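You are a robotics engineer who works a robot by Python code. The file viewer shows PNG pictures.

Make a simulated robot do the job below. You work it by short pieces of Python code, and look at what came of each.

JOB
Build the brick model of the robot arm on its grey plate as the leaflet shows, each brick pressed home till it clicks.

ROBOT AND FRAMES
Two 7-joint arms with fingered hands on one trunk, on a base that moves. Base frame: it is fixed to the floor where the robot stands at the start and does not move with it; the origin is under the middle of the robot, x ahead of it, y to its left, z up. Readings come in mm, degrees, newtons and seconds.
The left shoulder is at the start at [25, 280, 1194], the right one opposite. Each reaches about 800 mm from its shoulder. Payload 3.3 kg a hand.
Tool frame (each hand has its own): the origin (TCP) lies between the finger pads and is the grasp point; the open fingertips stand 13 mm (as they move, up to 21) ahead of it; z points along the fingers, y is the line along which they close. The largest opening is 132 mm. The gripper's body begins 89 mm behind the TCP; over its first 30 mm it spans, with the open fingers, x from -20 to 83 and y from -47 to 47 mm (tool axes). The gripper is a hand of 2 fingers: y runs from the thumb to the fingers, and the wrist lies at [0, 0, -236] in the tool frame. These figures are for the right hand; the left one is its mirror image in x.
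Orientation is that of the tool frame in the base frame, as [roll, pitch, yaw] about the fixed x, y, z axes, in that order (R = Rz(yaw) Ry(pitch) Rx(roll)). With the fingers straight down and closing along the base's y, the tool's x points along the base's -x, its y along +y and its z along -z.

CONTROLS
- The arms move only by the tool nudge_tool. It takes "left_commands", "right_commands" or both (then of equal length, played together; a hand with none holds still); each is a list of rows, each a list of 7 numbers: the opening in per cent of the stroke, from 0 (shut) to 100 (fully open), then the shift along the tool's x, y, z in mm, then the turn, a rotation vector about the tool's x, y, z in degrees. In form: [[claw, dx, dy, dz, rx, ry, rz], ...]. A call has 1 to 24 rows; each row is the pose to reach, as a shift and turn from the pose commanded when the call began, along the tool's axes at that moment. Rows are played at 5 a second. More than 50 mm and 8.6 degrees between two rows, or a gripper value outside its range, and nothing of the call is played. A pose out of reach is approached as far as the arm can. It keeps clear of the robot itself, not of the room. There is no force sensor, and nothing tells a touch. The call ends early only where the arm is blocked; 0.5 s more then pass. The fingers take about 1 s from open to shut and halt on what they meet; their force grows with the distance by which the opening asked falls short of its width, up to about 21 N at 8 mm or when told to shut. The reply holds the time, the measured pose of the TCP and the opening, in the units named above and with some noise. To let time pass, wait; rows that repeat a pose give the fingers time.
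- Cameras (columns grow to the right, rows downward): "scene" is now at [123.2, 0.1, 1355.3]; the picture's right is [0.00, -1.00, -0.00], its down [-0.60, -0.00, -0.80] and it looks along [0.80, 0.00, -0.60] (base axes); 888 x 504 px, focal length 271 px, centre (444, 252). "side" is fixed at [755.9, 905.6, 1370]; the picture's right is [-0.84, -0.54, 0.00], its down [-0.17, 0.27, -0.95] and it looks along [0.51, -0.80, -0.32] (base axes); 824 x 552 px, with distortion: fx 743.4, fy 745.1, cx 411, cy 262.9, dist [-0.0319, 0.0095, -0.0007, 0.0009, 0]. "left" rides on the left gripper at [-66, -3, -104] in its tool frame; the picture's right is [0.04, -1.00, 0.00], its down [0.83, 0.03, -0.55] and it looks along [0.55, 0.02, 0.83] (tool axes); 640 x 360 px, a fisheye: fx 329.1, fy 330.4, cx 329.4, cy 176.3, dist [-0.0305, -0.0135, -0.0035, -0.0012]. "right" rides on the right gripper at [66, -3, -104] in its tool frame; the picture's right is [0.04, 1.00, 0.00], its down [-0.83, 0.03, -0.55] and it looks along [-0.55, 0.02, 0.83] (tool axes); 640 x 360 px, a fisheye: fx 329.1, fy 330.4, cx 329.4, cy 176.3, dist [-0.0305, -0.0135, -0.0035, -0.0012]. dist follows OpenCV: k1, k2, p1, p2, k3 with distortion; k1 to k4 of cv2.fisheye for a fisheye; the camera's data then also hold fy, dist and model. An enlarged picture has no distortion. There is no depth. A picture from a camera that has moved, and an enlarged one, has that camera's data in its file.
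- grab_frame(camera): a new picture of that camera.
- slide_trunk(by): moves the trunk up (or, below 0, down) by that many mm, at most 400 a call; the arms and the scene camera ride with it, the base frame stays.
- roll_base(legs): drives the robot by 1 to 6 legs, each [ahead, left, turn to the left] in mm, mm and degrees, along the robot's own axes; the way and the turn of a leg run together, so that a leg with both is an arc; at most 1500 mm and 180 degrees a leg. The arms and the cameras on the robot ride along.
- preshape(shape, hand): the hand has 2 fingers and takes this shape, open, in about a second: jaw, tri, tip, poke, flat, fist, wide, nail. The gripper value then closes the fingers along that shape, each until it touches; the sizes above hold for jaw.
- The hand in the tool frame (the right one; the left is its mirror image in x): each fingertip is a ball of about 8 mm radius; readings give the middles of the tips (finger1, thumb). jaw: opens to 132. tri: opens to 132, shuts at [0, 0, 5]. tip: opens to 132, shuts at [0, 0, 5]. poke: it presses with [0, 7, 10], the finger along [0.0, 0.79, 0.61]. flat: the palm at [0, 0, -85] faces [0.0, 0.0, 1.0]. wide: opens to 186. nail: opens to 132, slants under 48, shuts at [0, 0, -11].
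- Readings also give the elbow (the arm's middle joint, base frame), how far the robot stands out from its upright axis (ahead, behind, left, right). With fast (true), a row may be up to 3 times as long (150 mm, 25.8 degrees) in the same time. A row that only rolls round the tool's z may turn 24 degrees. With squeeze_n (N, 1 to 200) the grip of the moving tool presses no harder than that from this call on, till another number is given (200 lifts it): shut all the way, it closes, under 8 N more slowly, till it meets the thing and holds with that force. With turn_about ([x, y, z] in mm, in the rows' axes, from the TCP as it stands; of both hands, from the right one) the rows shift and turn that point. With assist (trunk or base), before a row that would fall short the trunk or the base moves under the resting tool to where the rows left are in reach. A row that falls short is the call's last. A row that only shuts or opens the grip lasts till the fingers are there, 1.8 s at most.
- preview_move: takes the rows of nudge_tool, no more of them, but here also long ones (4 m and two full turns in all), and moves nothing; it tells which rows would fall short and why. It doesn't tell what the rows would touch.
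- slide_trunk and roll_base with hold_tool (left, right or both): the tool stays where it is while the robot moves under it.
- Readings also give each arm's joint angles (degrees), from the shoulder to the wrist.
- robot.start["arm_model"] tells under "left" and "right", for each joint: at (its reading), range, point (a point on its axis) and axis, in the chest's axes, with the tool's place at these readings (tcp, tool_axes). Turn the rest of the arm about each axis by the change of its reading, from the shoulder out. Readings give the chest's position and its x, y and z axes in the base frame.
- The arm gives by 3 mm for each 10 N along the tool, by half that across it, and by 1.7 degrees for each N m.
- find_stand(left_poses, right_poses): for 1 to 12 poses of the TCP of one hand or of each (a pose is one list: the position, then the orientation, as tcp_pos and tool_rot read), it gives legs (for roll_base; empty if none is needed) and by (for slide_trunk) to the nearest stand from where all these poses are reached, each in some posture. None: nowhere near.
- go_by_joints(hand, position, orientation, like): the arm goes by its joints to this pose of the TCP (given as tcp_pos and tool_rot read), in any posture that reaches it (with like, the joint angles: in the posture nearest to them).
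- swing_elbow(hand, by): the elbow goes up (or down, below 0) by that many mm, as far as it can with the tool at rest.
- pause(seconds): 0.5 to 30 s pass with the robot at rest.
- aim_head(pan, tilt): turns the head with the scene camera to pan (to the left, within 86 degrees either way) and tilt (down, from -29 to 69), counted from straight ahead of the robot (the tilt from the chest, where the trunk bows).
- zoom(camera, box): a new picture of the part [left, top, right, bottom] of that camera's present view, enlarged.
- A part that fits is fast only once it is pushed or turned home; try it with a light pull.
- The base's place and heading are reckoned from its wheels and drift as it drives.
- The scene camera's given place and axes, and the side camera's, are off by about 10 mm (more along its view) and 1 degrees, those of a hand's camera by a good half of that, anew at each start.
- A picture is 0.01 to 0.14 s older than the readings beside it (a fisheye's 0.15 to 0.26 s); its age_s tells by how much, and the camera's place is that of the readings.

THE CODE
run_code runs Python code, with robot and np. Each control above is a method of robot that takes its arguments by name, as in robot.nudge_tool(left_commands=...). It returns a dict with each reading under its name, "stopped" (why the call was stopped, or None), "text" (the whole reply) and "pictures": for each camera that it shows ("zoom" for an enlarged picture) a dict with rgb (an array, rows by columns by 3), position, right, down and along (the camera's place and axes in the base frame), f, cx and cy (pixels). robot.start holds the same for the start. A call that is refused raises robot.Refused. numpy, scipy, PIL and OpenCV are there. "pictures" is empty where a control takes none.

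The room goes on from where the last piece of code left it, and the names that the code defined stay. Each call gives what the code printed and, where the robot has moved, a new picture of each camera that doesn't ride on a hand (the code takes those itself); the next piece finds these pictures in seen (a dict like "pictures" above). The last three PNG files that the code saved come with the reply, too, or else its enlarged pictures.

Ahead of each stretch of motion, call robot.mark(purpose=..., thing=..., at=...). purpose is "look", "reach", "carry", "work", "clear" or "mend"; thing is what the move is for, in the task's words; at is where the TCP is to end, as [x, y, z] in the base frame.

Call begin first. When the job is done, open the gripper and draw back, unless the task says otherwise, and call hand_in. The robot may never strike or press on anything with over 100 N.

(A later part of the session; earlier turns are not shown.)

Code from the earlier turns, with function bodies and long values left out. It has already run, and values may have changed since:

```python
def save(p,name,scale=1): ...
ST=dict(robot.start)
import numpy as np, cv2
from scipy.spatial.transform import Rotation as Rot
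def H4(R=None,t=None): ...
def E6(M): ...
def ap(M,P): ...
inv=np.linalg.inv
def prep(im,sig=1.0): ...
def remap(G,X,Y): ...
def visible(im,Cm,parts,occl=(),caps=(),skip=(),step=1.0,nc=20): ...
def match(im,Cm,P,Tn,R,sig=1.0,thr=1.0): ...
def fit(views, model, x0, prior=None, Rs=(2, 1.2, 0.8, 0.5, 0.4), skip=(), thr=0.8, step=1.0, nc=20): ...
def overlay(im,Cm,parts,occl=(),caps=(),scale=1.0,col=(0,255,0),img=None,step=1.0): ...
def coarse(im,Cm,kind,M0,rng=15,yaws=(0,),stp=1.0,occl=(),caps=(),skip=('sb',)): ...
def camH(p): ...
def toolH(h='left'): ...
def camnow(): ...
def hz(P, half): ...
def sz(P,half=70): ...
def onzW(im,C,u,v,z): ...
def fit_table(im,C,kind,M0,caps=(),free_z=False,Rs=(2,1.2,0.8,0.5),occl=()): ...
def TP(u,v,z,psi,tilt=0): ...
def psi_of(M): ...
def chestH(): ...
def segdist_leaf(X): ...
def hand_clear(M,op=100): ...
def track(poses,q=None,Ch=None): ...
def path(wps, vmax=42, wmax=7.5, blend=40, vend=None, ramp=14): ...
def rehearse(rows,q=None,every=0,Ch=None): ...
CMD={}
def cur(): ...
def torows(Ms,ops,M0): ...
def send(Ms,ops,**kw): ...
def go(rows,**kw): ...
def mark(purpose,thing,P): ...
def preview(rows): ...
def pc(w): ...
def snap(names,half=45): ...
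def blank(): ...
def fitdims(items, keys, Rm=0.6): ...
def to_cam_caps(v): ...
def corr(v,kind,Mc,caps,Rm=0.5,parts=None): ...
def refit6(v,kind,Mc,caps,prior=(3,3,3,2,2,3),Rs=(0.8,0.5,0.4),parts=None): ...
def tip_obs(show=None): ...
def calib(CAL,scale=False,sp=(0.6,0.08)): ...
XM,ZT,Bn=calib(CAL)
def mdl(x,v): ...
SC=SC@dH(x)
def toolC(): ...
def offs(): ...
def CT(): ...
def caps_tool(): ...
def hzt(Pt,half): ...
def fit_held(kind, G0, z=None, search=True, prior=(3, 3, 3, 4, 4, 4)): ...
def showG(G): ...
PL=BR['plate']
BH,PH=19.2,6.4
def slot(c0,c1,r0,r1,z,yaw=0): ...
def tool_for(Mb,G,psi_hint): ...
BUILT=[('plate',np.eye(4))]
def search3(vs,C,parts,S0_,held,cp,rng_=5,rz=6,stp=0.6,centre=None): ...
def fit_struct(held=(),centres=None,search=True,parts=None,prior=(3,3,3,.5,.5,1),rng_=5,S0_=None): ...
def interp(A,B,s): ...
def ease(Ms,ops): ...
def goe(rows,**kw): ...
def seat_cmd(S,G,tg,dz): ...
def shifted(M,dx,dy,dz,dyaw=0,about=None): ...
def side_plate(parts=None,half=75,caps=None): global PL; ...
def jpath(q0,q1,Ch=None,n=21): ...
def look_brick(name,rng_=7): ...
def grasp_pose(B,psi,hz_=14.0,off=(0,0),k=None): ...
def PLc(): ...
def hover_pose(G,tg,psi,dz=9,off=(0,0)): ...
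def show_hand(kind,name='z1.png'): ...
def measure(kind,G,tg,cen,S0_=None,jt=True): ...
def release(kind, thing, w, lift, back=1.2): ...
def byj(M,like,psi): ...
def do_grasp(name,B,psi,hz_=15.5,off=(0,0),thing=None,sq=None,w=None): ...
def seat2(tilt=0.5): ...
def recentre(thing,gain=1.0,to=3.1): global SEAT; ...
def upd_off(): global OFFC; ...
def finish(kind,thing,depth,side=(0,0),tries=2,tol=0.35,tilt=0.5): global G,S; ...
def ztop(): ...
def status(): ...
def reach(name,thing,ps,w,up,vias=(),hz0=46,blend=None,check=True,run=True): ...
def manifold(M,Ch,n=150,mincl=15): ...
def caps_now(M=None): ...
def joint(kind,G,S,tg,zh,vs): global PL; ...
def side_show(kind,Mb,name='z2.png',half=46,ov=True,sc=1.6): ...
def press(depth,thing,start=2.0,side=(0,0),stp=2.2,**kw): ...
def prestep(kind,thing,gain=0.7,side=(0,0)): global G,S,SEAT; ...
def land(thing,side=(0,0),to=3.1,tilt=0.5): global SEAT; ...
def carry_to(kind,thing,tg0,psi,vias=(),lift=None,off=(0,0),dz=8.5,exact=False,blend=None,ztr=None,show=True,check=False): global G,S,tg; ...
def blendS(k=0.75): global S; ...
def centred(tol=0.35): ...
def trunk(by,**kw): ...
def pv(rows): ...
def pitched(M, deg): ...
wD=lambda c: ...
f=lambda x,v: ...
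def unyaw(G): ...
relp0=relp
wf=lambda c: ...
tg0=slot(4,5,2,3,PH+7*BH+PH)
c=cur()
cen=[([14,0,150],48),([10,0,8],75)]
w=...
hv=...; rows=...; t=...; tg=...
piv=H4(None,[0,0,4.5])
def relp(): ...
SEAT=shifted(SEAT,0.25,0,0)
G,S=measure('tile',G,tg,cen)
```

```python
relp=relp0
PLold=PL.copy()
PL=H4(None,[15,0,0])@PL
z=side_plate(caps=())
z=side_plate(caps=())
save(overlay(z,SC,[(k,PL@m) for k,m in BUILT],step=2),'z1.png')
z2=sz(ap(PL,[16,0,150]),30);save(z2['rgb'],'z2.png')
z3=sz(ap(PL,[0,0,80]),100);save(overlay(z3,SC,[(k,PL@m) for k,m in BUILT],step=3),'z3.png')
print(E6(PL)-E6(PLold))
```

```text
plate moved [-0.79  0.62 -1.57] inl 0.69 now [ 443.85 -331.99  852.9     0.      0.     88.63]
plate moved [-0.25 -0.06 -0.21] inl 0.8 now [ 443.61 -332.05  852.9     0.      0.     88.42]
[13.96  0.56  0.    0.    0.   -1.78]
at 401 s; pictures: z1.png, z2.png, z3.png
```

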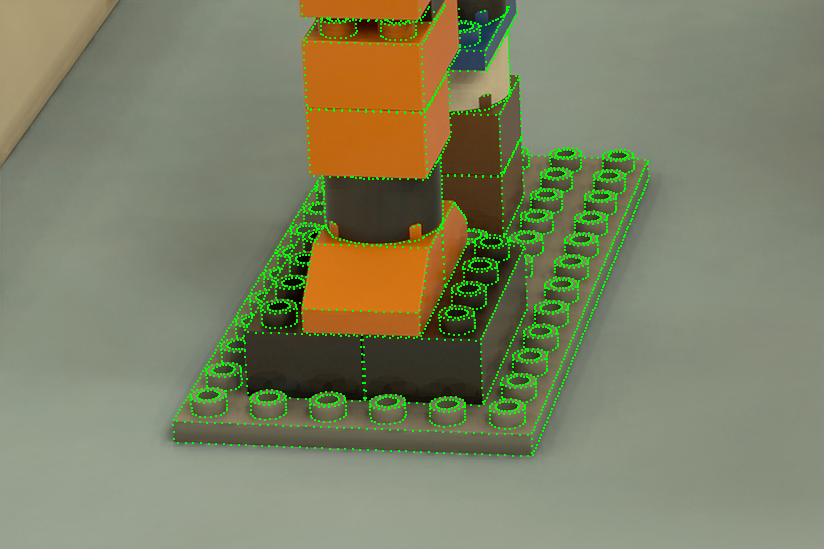

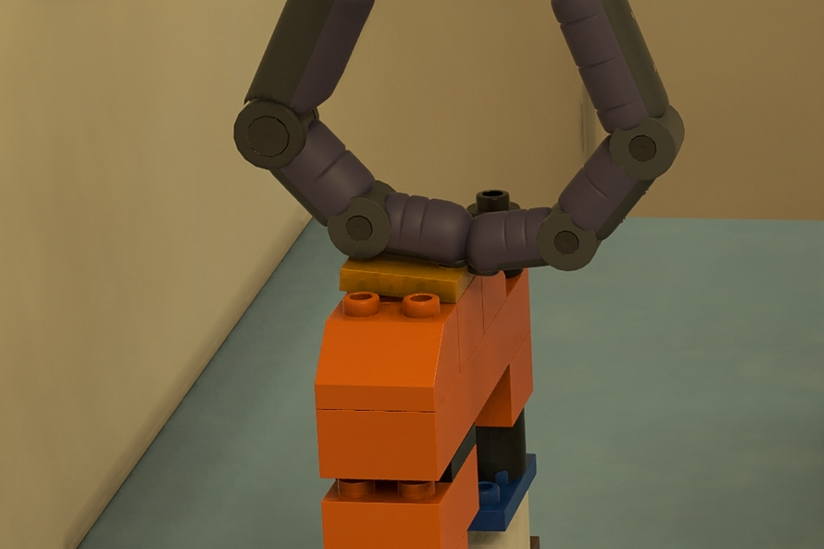

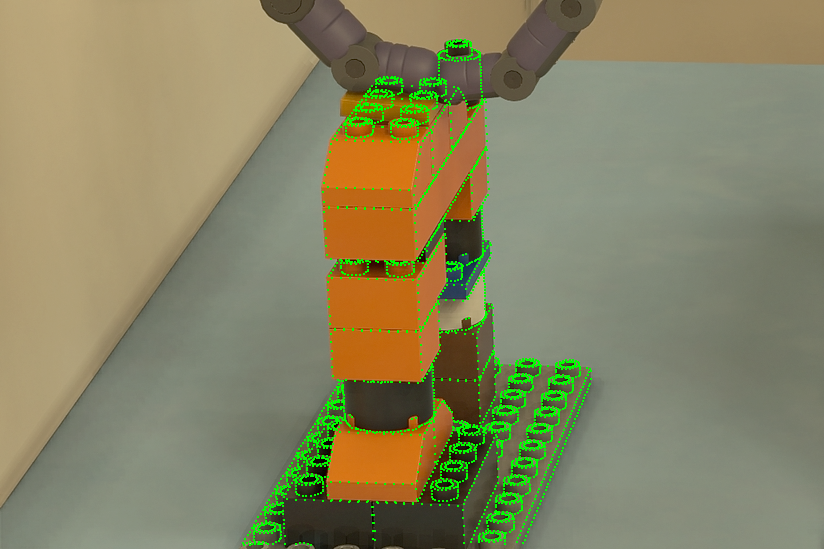

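```python
c=cur();print(c)
tc=ap(PL,[16,0,153.35]);pu,pv_=tc[0]-1.1-1+3,tc[1]-1.7;print(tc,pu,pv_)
M0=CMD['M'].copy()
def at(u,v,z): return H4(None,np.array([u,v,z])-M0[:3,3])@M0
Ms=[at(c[0],c[1],c[2]+7),at(c[0],c[1],c[2]+14),at(c[0]+2,c[1],1011),at(c[0]+10,pv_,1012),at(pu,pv_,1010.5)]
mark('mend','yellow tile',[pu,pv_,1003]);send(*ease(Ms,[0]*len(Ms)));status();print(ST['left_fingertips'])
side_plate(caps=())
z2=sz(ap(PL,[16,0,152]),28);save(z2['rgb'],'z2.png');camnow();z1=hz(ap(PL,[16,0,152]),45);save(z1['rgb'],'z1.png')
```

```text
[np.float64(426.9763082168101), np.float64(-317.8304751781671), np.float64(992.3155207053641), np.float64(89.00851592850108), np.float64(0.0), np.float64(-0.0024209884050352065)]
[ 444.05 -316.06 1006.25] 444.9481555629165 -317.7554490523491
t 402.3 tcp [ 444.9 -317.7 1010.4] dev [-0.   0.   0.1] w 0.0 q [ 30 101 -94  98 -25   2 -23] clear 120
[[0.4, 4.1, -10.9], [-0.2, -7.5, -13.2]]
plate moved [ 0.78 -0.37  0.06] inl 0.81 now [ 444.39 -332.42  852.9     0.      0.     88.48]
at 402 s; pictures: scene, side, z2.png, z1.png
```

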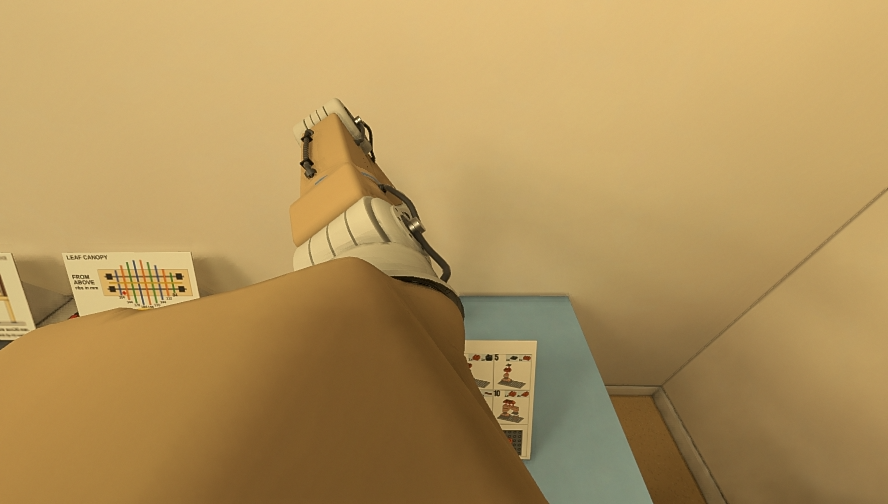

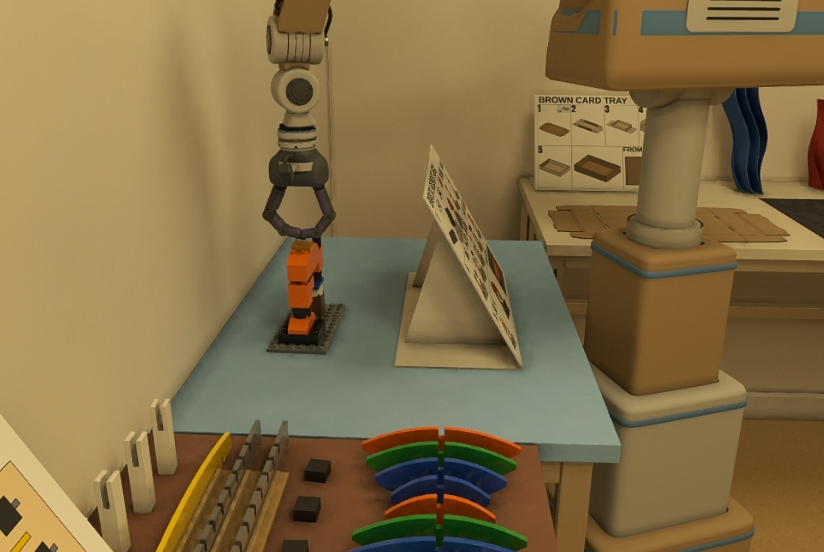

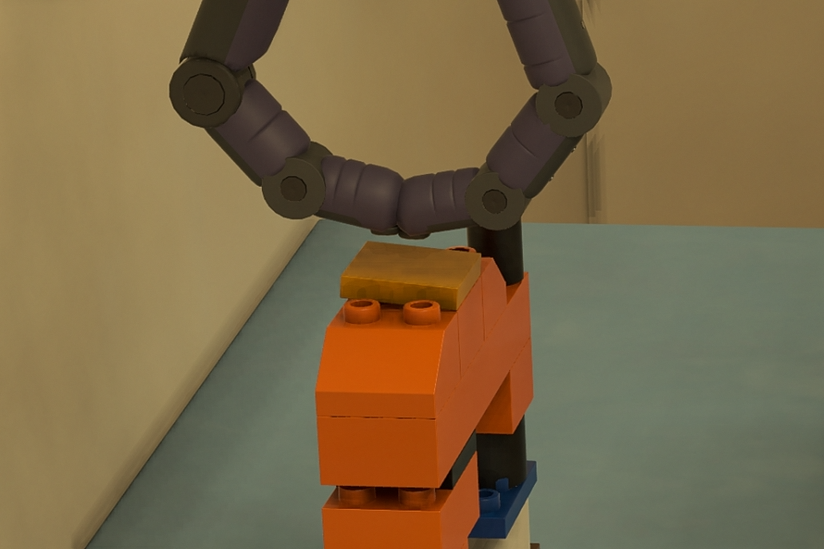

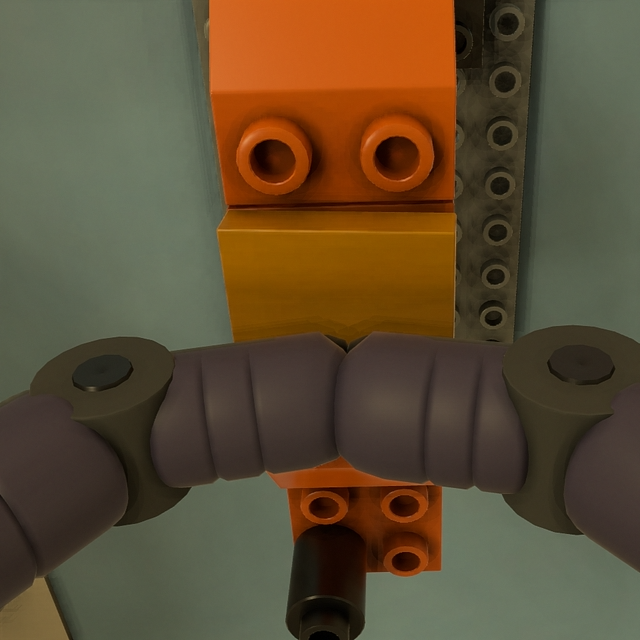

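```python
def tile_fit(half=26,show=True):
    zt=sz(ap(PL,[16,0,148]),half);cp=caps_now(toolH());tgt=slot(4,5,2,3,PH+7*BH+PH)
    f=lambda x,v:(SC,H4(None,[x[0],0,x[1]])@PL,BUILT,[('tile',tgt)],cp)
    x,info=fit([zt],f,np.zeros(2),prior=np.array([1,1.]),Rs=(1.5,1,0.6,0.4),step=1,nc=12);P1=f(x,0)[1];i0=info['inl']
    best=None
    for r0 in(0,-2.5,-5):
        g=lambda x,v:(SC,P1@tgt@H4(None,[0,x[3],x[0]])@H4(Rot.from_rotvec(np.radians([x[1],x[2],0])).as_matrix()),[('tile',np.eye(4))],[(k,P1@m) for k,m in BUILT],cp)
        y,info=fit([zt],g,np.array([-r0*0.27,r0,0,0.]),prior=np.array([3,5,5,0.5]),Rs=(1.2,0.8,0.5,0.3),step=1,nc=12)
        if best is None or info['inl']>best[1]['inl']: best=(y,info)
    y,info=best;print('struct',x,i0,'| tile dz,roll,pitch,dy',y,'inl',info['inl'],info['n'])
    if show:
        save(zt['rgb'],'z2.png');save(overlay(zt,SC,[('tile',P1@tgt)],occl=[(k,P1@m) for k,m in BUILT],caps=cp,step=1.5),'z3.png')
try: tile_fit()
except Exception as e: print('fit',repr(e))
c=cur();Ms=[at(c[0]+0.5,c[1],z_) for z_ in(1006.5,1004,1001.5,999,996.8,995)]
mark('work','yellow tile',Ms[-1][:3,3]);send(*ease(Ms,[0]*len(Ms)));status();print(ST['left_fingertips'])
side_plate(caps=())
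try: tile_fit()
except Exception as e: print('fit',repr(e));save(sz(ap(PL,[16,0,152]),28)['rgb'],'z2.png')
```

```text
struct [0.36 0.29] 0.71 | tile dz,roll,pitch,dy [ 1.23 -4.46  0.2  -0.38] inl 0.95 149
t 404.2 tcp [ 445.8 -317.8  998.7] dev [-0.  -0.4 -3.7] w 0.0 q [ 29  99 -95  95 -24   3 -23] clear 121
[[0.3, 4.2, -12.5], [-0.2, -7.5, -13.2]]
plate moved [-0.02  0.09 -0.  ] inl 0.81 now [ 444.37 -332.33  852.9     0.      0.     88.48]
struct [0.4  0.29] 0.78 | tile dz,roll,pitch,dy [ 0.39 -0.95  1.16 -0.4 ] inl 0.94 99
at 404 s; pictures: scene, side, z2.png, z3.png
```

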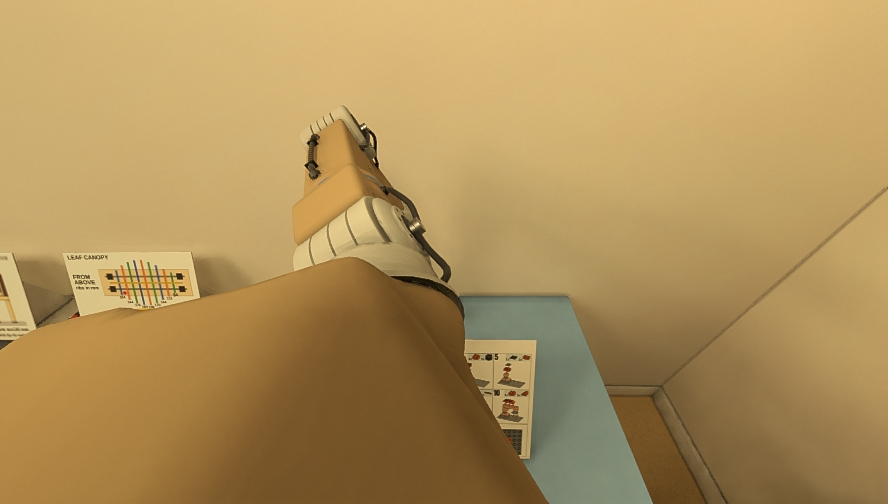

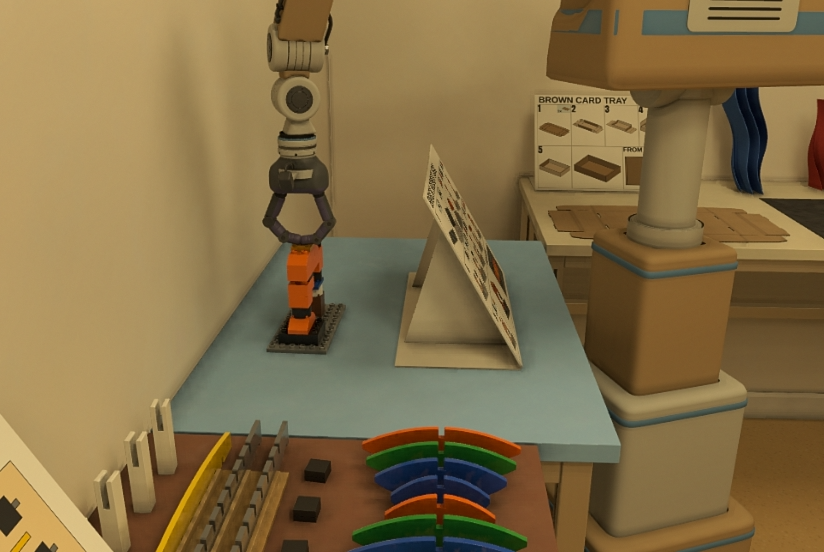

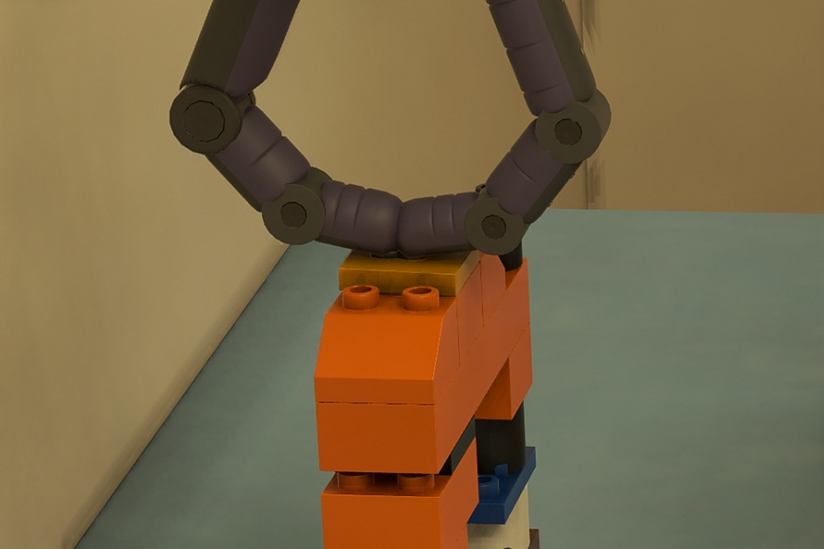

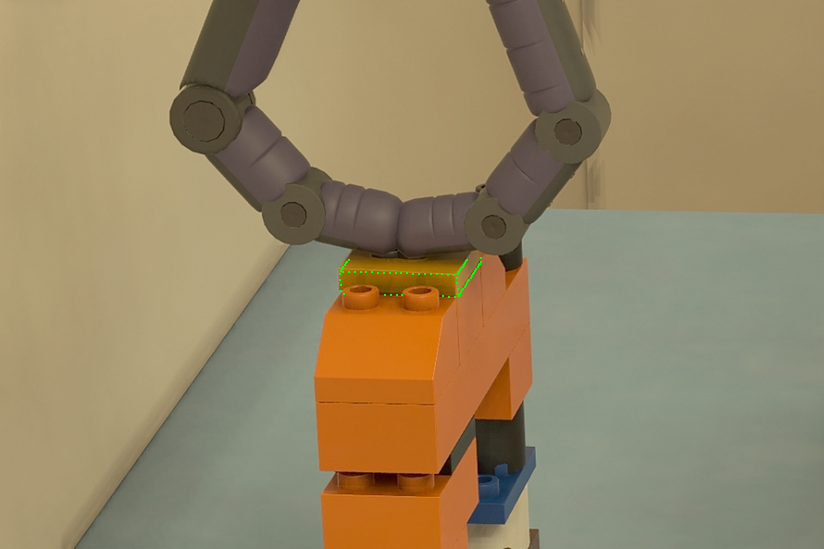

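```python
c=cur();Ms=[at(c[0],c[1],z_) for z_ in(993,991)]
mark('work','yellow tile',Ms[-1][:3,3]);send(*ease(Ms,[0]*len(Ms)));status();print(ST['left_fingertips'])
side_plate(caps=());tile_fit()
```

```text
t 405.3 tcp [ 445.7 -317.2  998.8] dev [-0.5 -0.2 -7.8] w 0.0 q [ 29  98 -95  95 -24   3 -23] clear 122
[[-0.6, 4.0, -14.1], [-0.2, -6.4, -13.9]]
plate moved [ 0.01  0.02 -0.  ] inl 0.81 now [ 444.38 -332.31  852.9     0.      0.     88.48]
struct [0.36 0.27] 0.75 | tile dz,roll,pitch,dy [-0.08  0.75  1.28 -0.29] inl 0.95 110
at 405 s; pictures: scene, side, z2.png, z3.png
```

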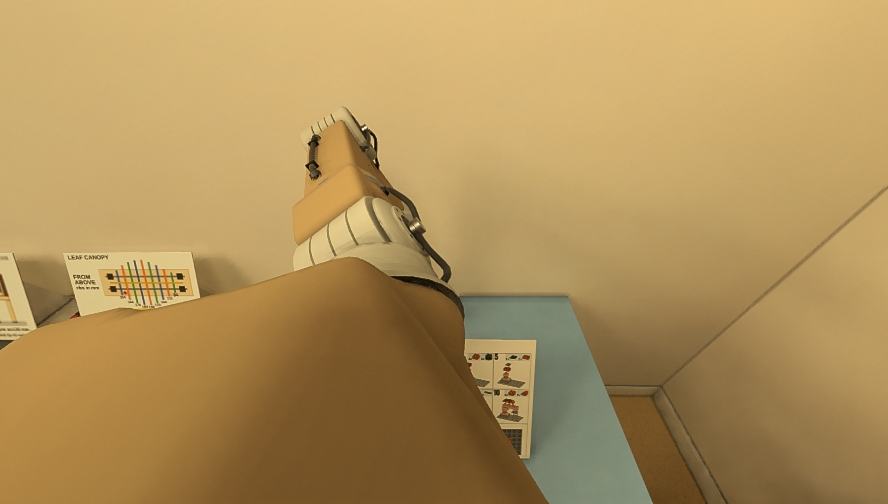

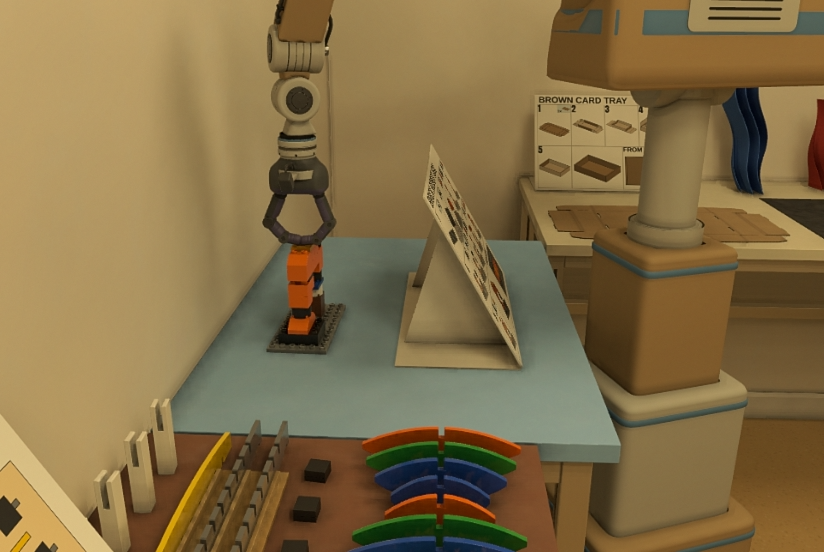

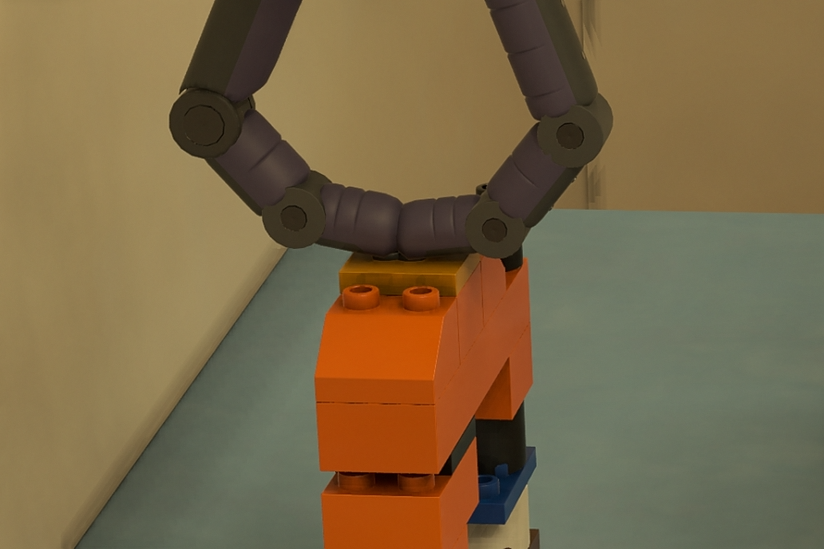

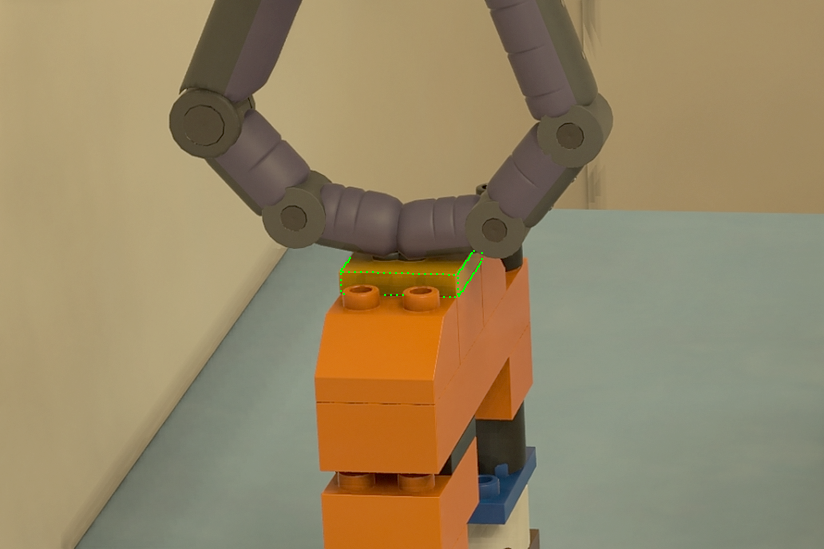

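```python
c=cur();tg=slot(4,5,2,3,PH+7*BH+PH);BUILT.append(('tile',tg.copy()))
end=[415,-215,ZT+290,95,100]
rows=path([c,[c[0],c[1],ZT+175,c[3],0],[c[0],c[1],ZT+225,c[3],40],end],blend=[1,40],ramp=9,vend=14);rehearse(rows);print(np.round(rows[:,:5]));t=pv(rows);print(t)
if t.startswith('every'):
    mark('clear','brick model',end);go(rows,squeeze_n=200);status()
    z=side_plate(caps=())
    za=sz(ap(PL,[0,0,130]),42);zb=sz(ap(PL,[0,0,80]),42);zc=sz(ap(PL,[0,0,28]),48)
    save(za['rgb'],'z1.png');save(zb['rgb'],'z2.png');save(zc['rgb'],'z3.png')
```

```text
rows 8 ikerr 0.0 armclear 120 handclear 80 q [  33.  131. -100.  112.  -25.   14.  -29.] elbow [ 296. -192. 1615.]
[[ 445. -318. 1000.   89.    0.]
 [ 445. -318. 1017.   89.    0.]
 [ 445. -318. 1043.   89.   12.]
 [ 443. -310. 1076.   89.   39.]
 [ 435. -281. 1101.   91.   61.]
 [ 425. -248. 1122.   93.   81.]
 [ 418. -226. 1136.   94.   94.]
 [ 415. -215. 1143.   95.  100.]]
every row is in reach
t 407.4 tcp [ 415.8 -215.2 1143.9] dev [ 0.3 -0.8 -1. ] w 121.0 q [  34  132 -101  113  -26   13  -29] clear 156
plate moved [ 0.01 -0.03 -0.  ] inl 0.81 now [ 444.39 -332.34  852.9     0.      0.     88.48]
at 408 s; pictures: scene, side, z1.png, z2.png, z3.png
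```

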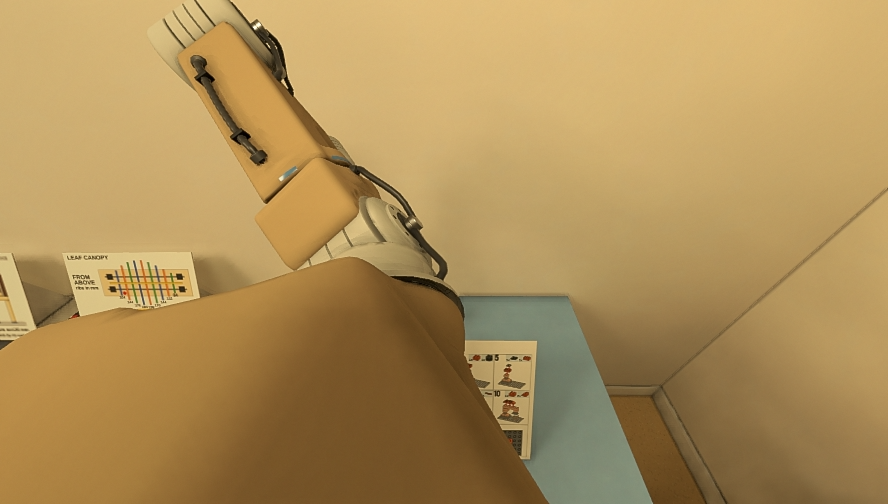

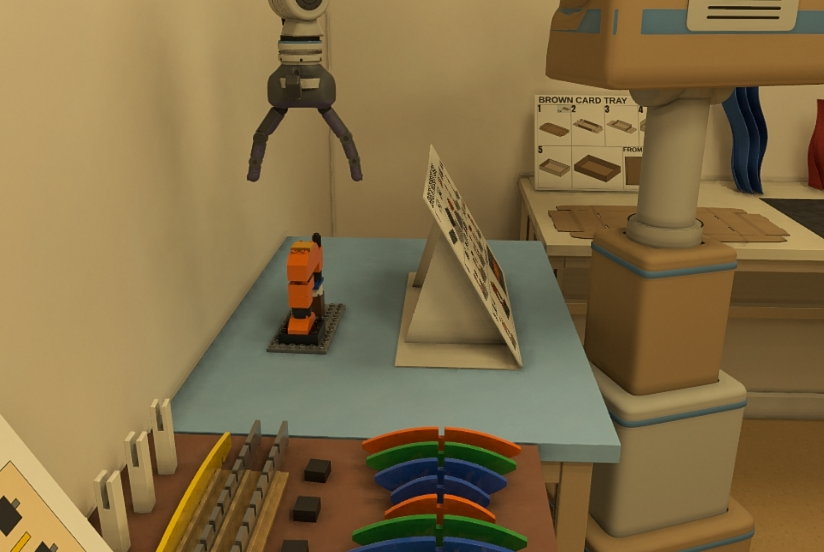

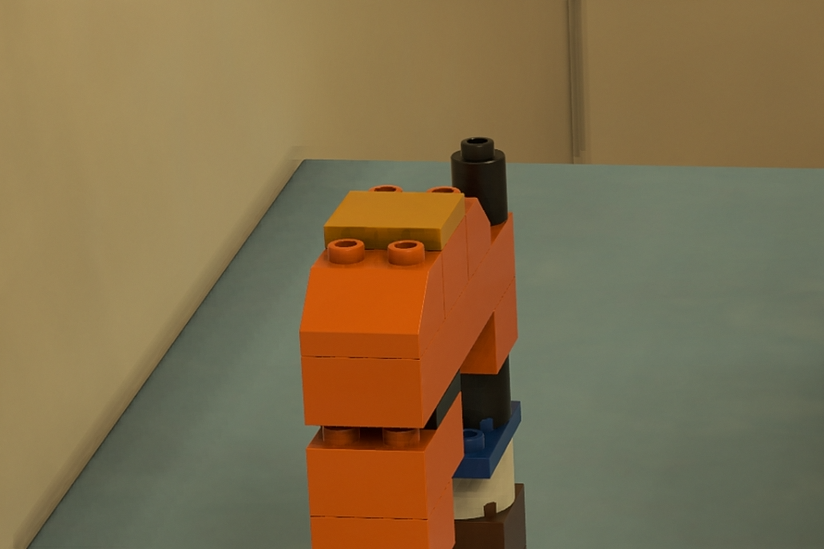

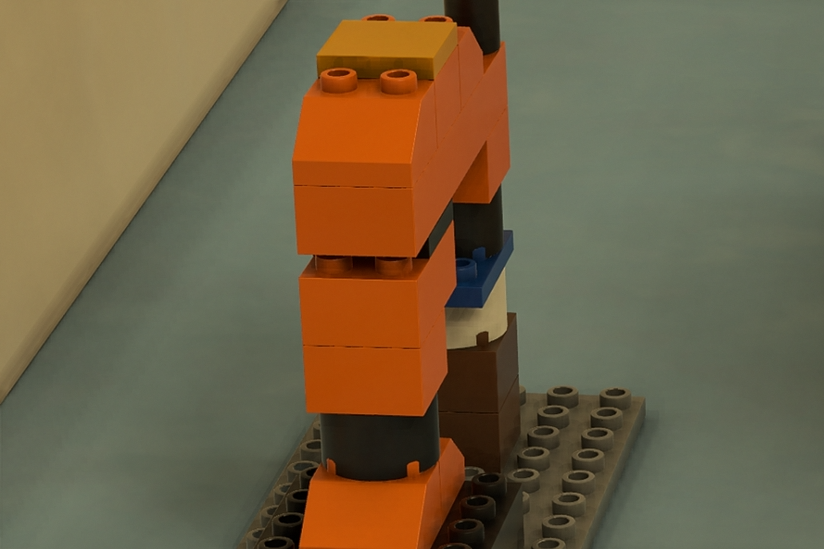

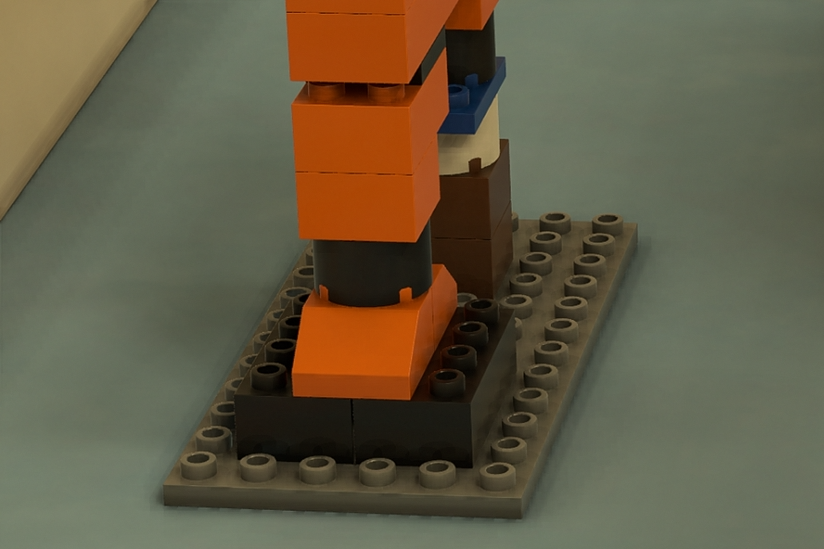

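```python
views=[sz(ap(PL,[0,0,z_]),45) for z_ in(30,80,130)]
f=lambda x,v:(SC,H4(None,x[:3])@PL@H4(None,[0,0,80])@H4(Rot.from_rotvec(np.radians(x[3:6])).as_matrix())@H4(None,[0,0,-80]),BUILT,(),())
x,info=fit(views,f,np.zeros(6),prior=np.array([1,1,1,.3,.3,.3]),Rs=(1.2,0.8,0.5,0.4),step=1.2,nc=14);P1=f(x,0)[1];print('whole',x,info['inl'],info['n'])
for i,(k,m) in enumerate(BUILT):
    oth=[(k2,P1@m2) for j,(k2,m2) in enumerate(BUILT) if j!=i]
    g=lambda y,v:(SC,P1@H4(None,[0,y[1],y[0]])@m,[(k,np.eye(4))],oth,())
    try:
        y,inf=fit(views,g,np.zeros(2),prior=np.array([3,1.]),Rs=(1.5,1.0,0.6,0.4),step=1,nc=14);print(i,k,np.round(m[:3,3],1),'dz %.2f dy %.2f'%tuple(y),'inl',inf['inl'],inf['n'])
    except Exception as e: print(i,k,'hidden',repr(e)[:40])
camnow();zt=hz(ap(PL,[0,0,100]),105)
save(zt['rgb'],'z1.png')
zt2=hz(ap(PL,[0,0,145]),60);save(zt2['rgb'],'z2.png')
save(overlay(views[2],SC,[(k,P1@m) for k,m in BUILT],step=2),'z3.png');print(len(BUILT)-1,'bricks')
```

```text
whole [-0.05  1.67  0.71  0.25 -0.09  0.05] 0.8 8430
0 plate [0. 0. 0.] dz -0.10 dy -0.02 inl 0.76 2786
1 2x4 [48.  16.   6.4] dz 0.03 dy 0.06 inl 0.87 556
2 2x4 [ 48.  -16.    6.4] dz 0.25 dy 0.35 inl 0.91 372
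3 slope [32.   0.  25.6] dz 0.03 dy 0.07 inl 0.86 164
4 slope [64.   0.  25.6] dz 0.05 dy 0.00 inl 0.87 336
5 rnd [48.   0.  44.8] dz 0.08 dy -0.09 inl 0.8 120
6 2x2 [48.  0. 64.] dz 0.01 dy 0.06 inl 0.95 413
7 2x3 [40.   0.  83.2] dz 0.40 dy -0.00 inl 0.9 759
8 p2x2 [ 32.    0.  102.4] dz 0.26 dy -0.01 inl 0.99 231
9 2x2 [-48.    0.    6.4] dz 0.04 dy 0.03 inl 0.85 212
10 2x2 [-48.    0.   25.6] dz 0.44 dy 0.08 inl 0.85 320
11 rnd [-48.    0.   44.8] dz 0.39 dy 0.19 inl 1.0 96
12 p2x3 [-40.   0.  64.] dz 0.11 dy 0.02 inl 0.87 435
13 rnd [-48.    0.   70.4] dz 0.24 dy -0.01 inl 0.95 78
14 2x2 [-48.    0.   89.6] dz 0.02 dy -0.02 inl 0.89 241
15 2x8 [  0.    0.  108.8] dz -0.06 dy -0.05 inl 0.87 882
16 slope [ 48.   0. 128.] dz 0.11 dy 0.02 inl 0.71 639
17 2x2 [ 16.   0. 128.] dz 0.01 dy -0.37 inl 0.92 110
18 slope [-16.   0. 128.] dz 0.12 dy -0.07 inl 0.75 236
19 r1 [-56.   8. 128.] dz 0.19 dy -0.13 inl 0.85 110
20 tile [ 16.    0.  147.2] dz -0.10 dy -0.08 inl 0.94 336
20 bricks
at 408 s; pictures: z1.png, z2.png, z3.png
```

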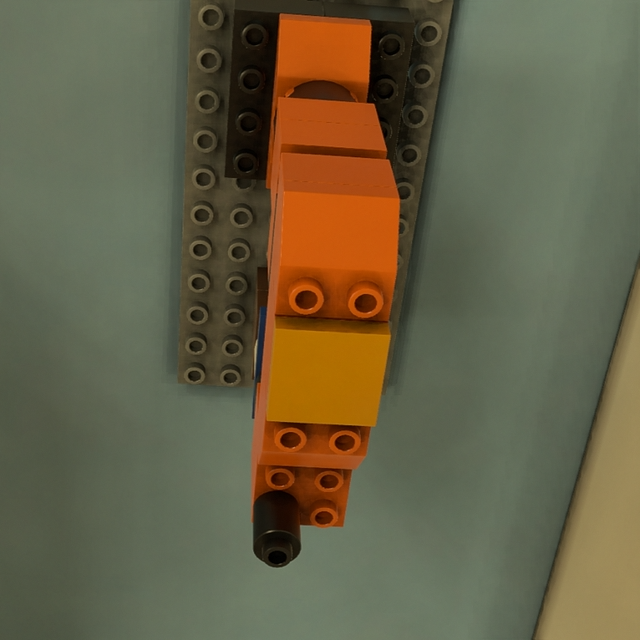

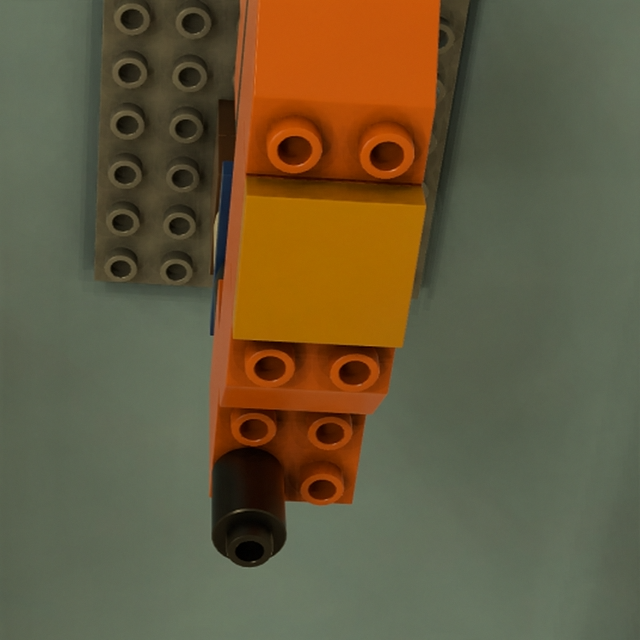

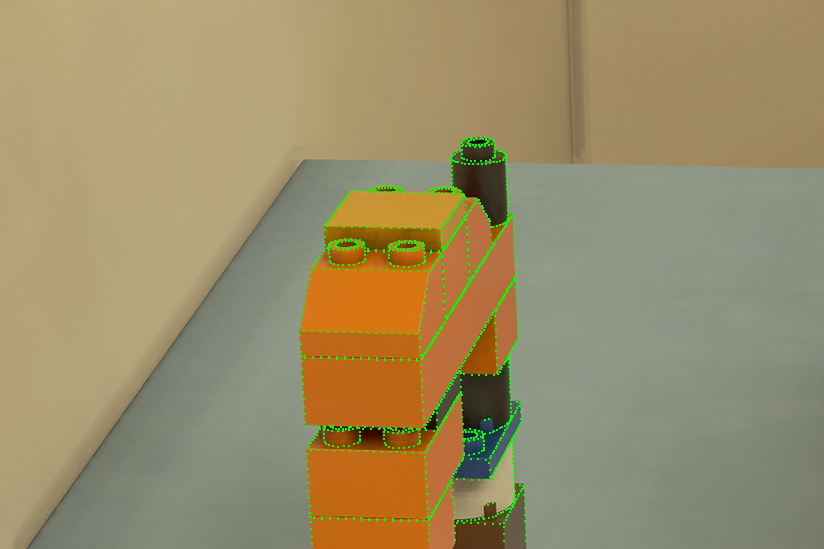

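Request:
hand_in()

```text
Handed in.
```

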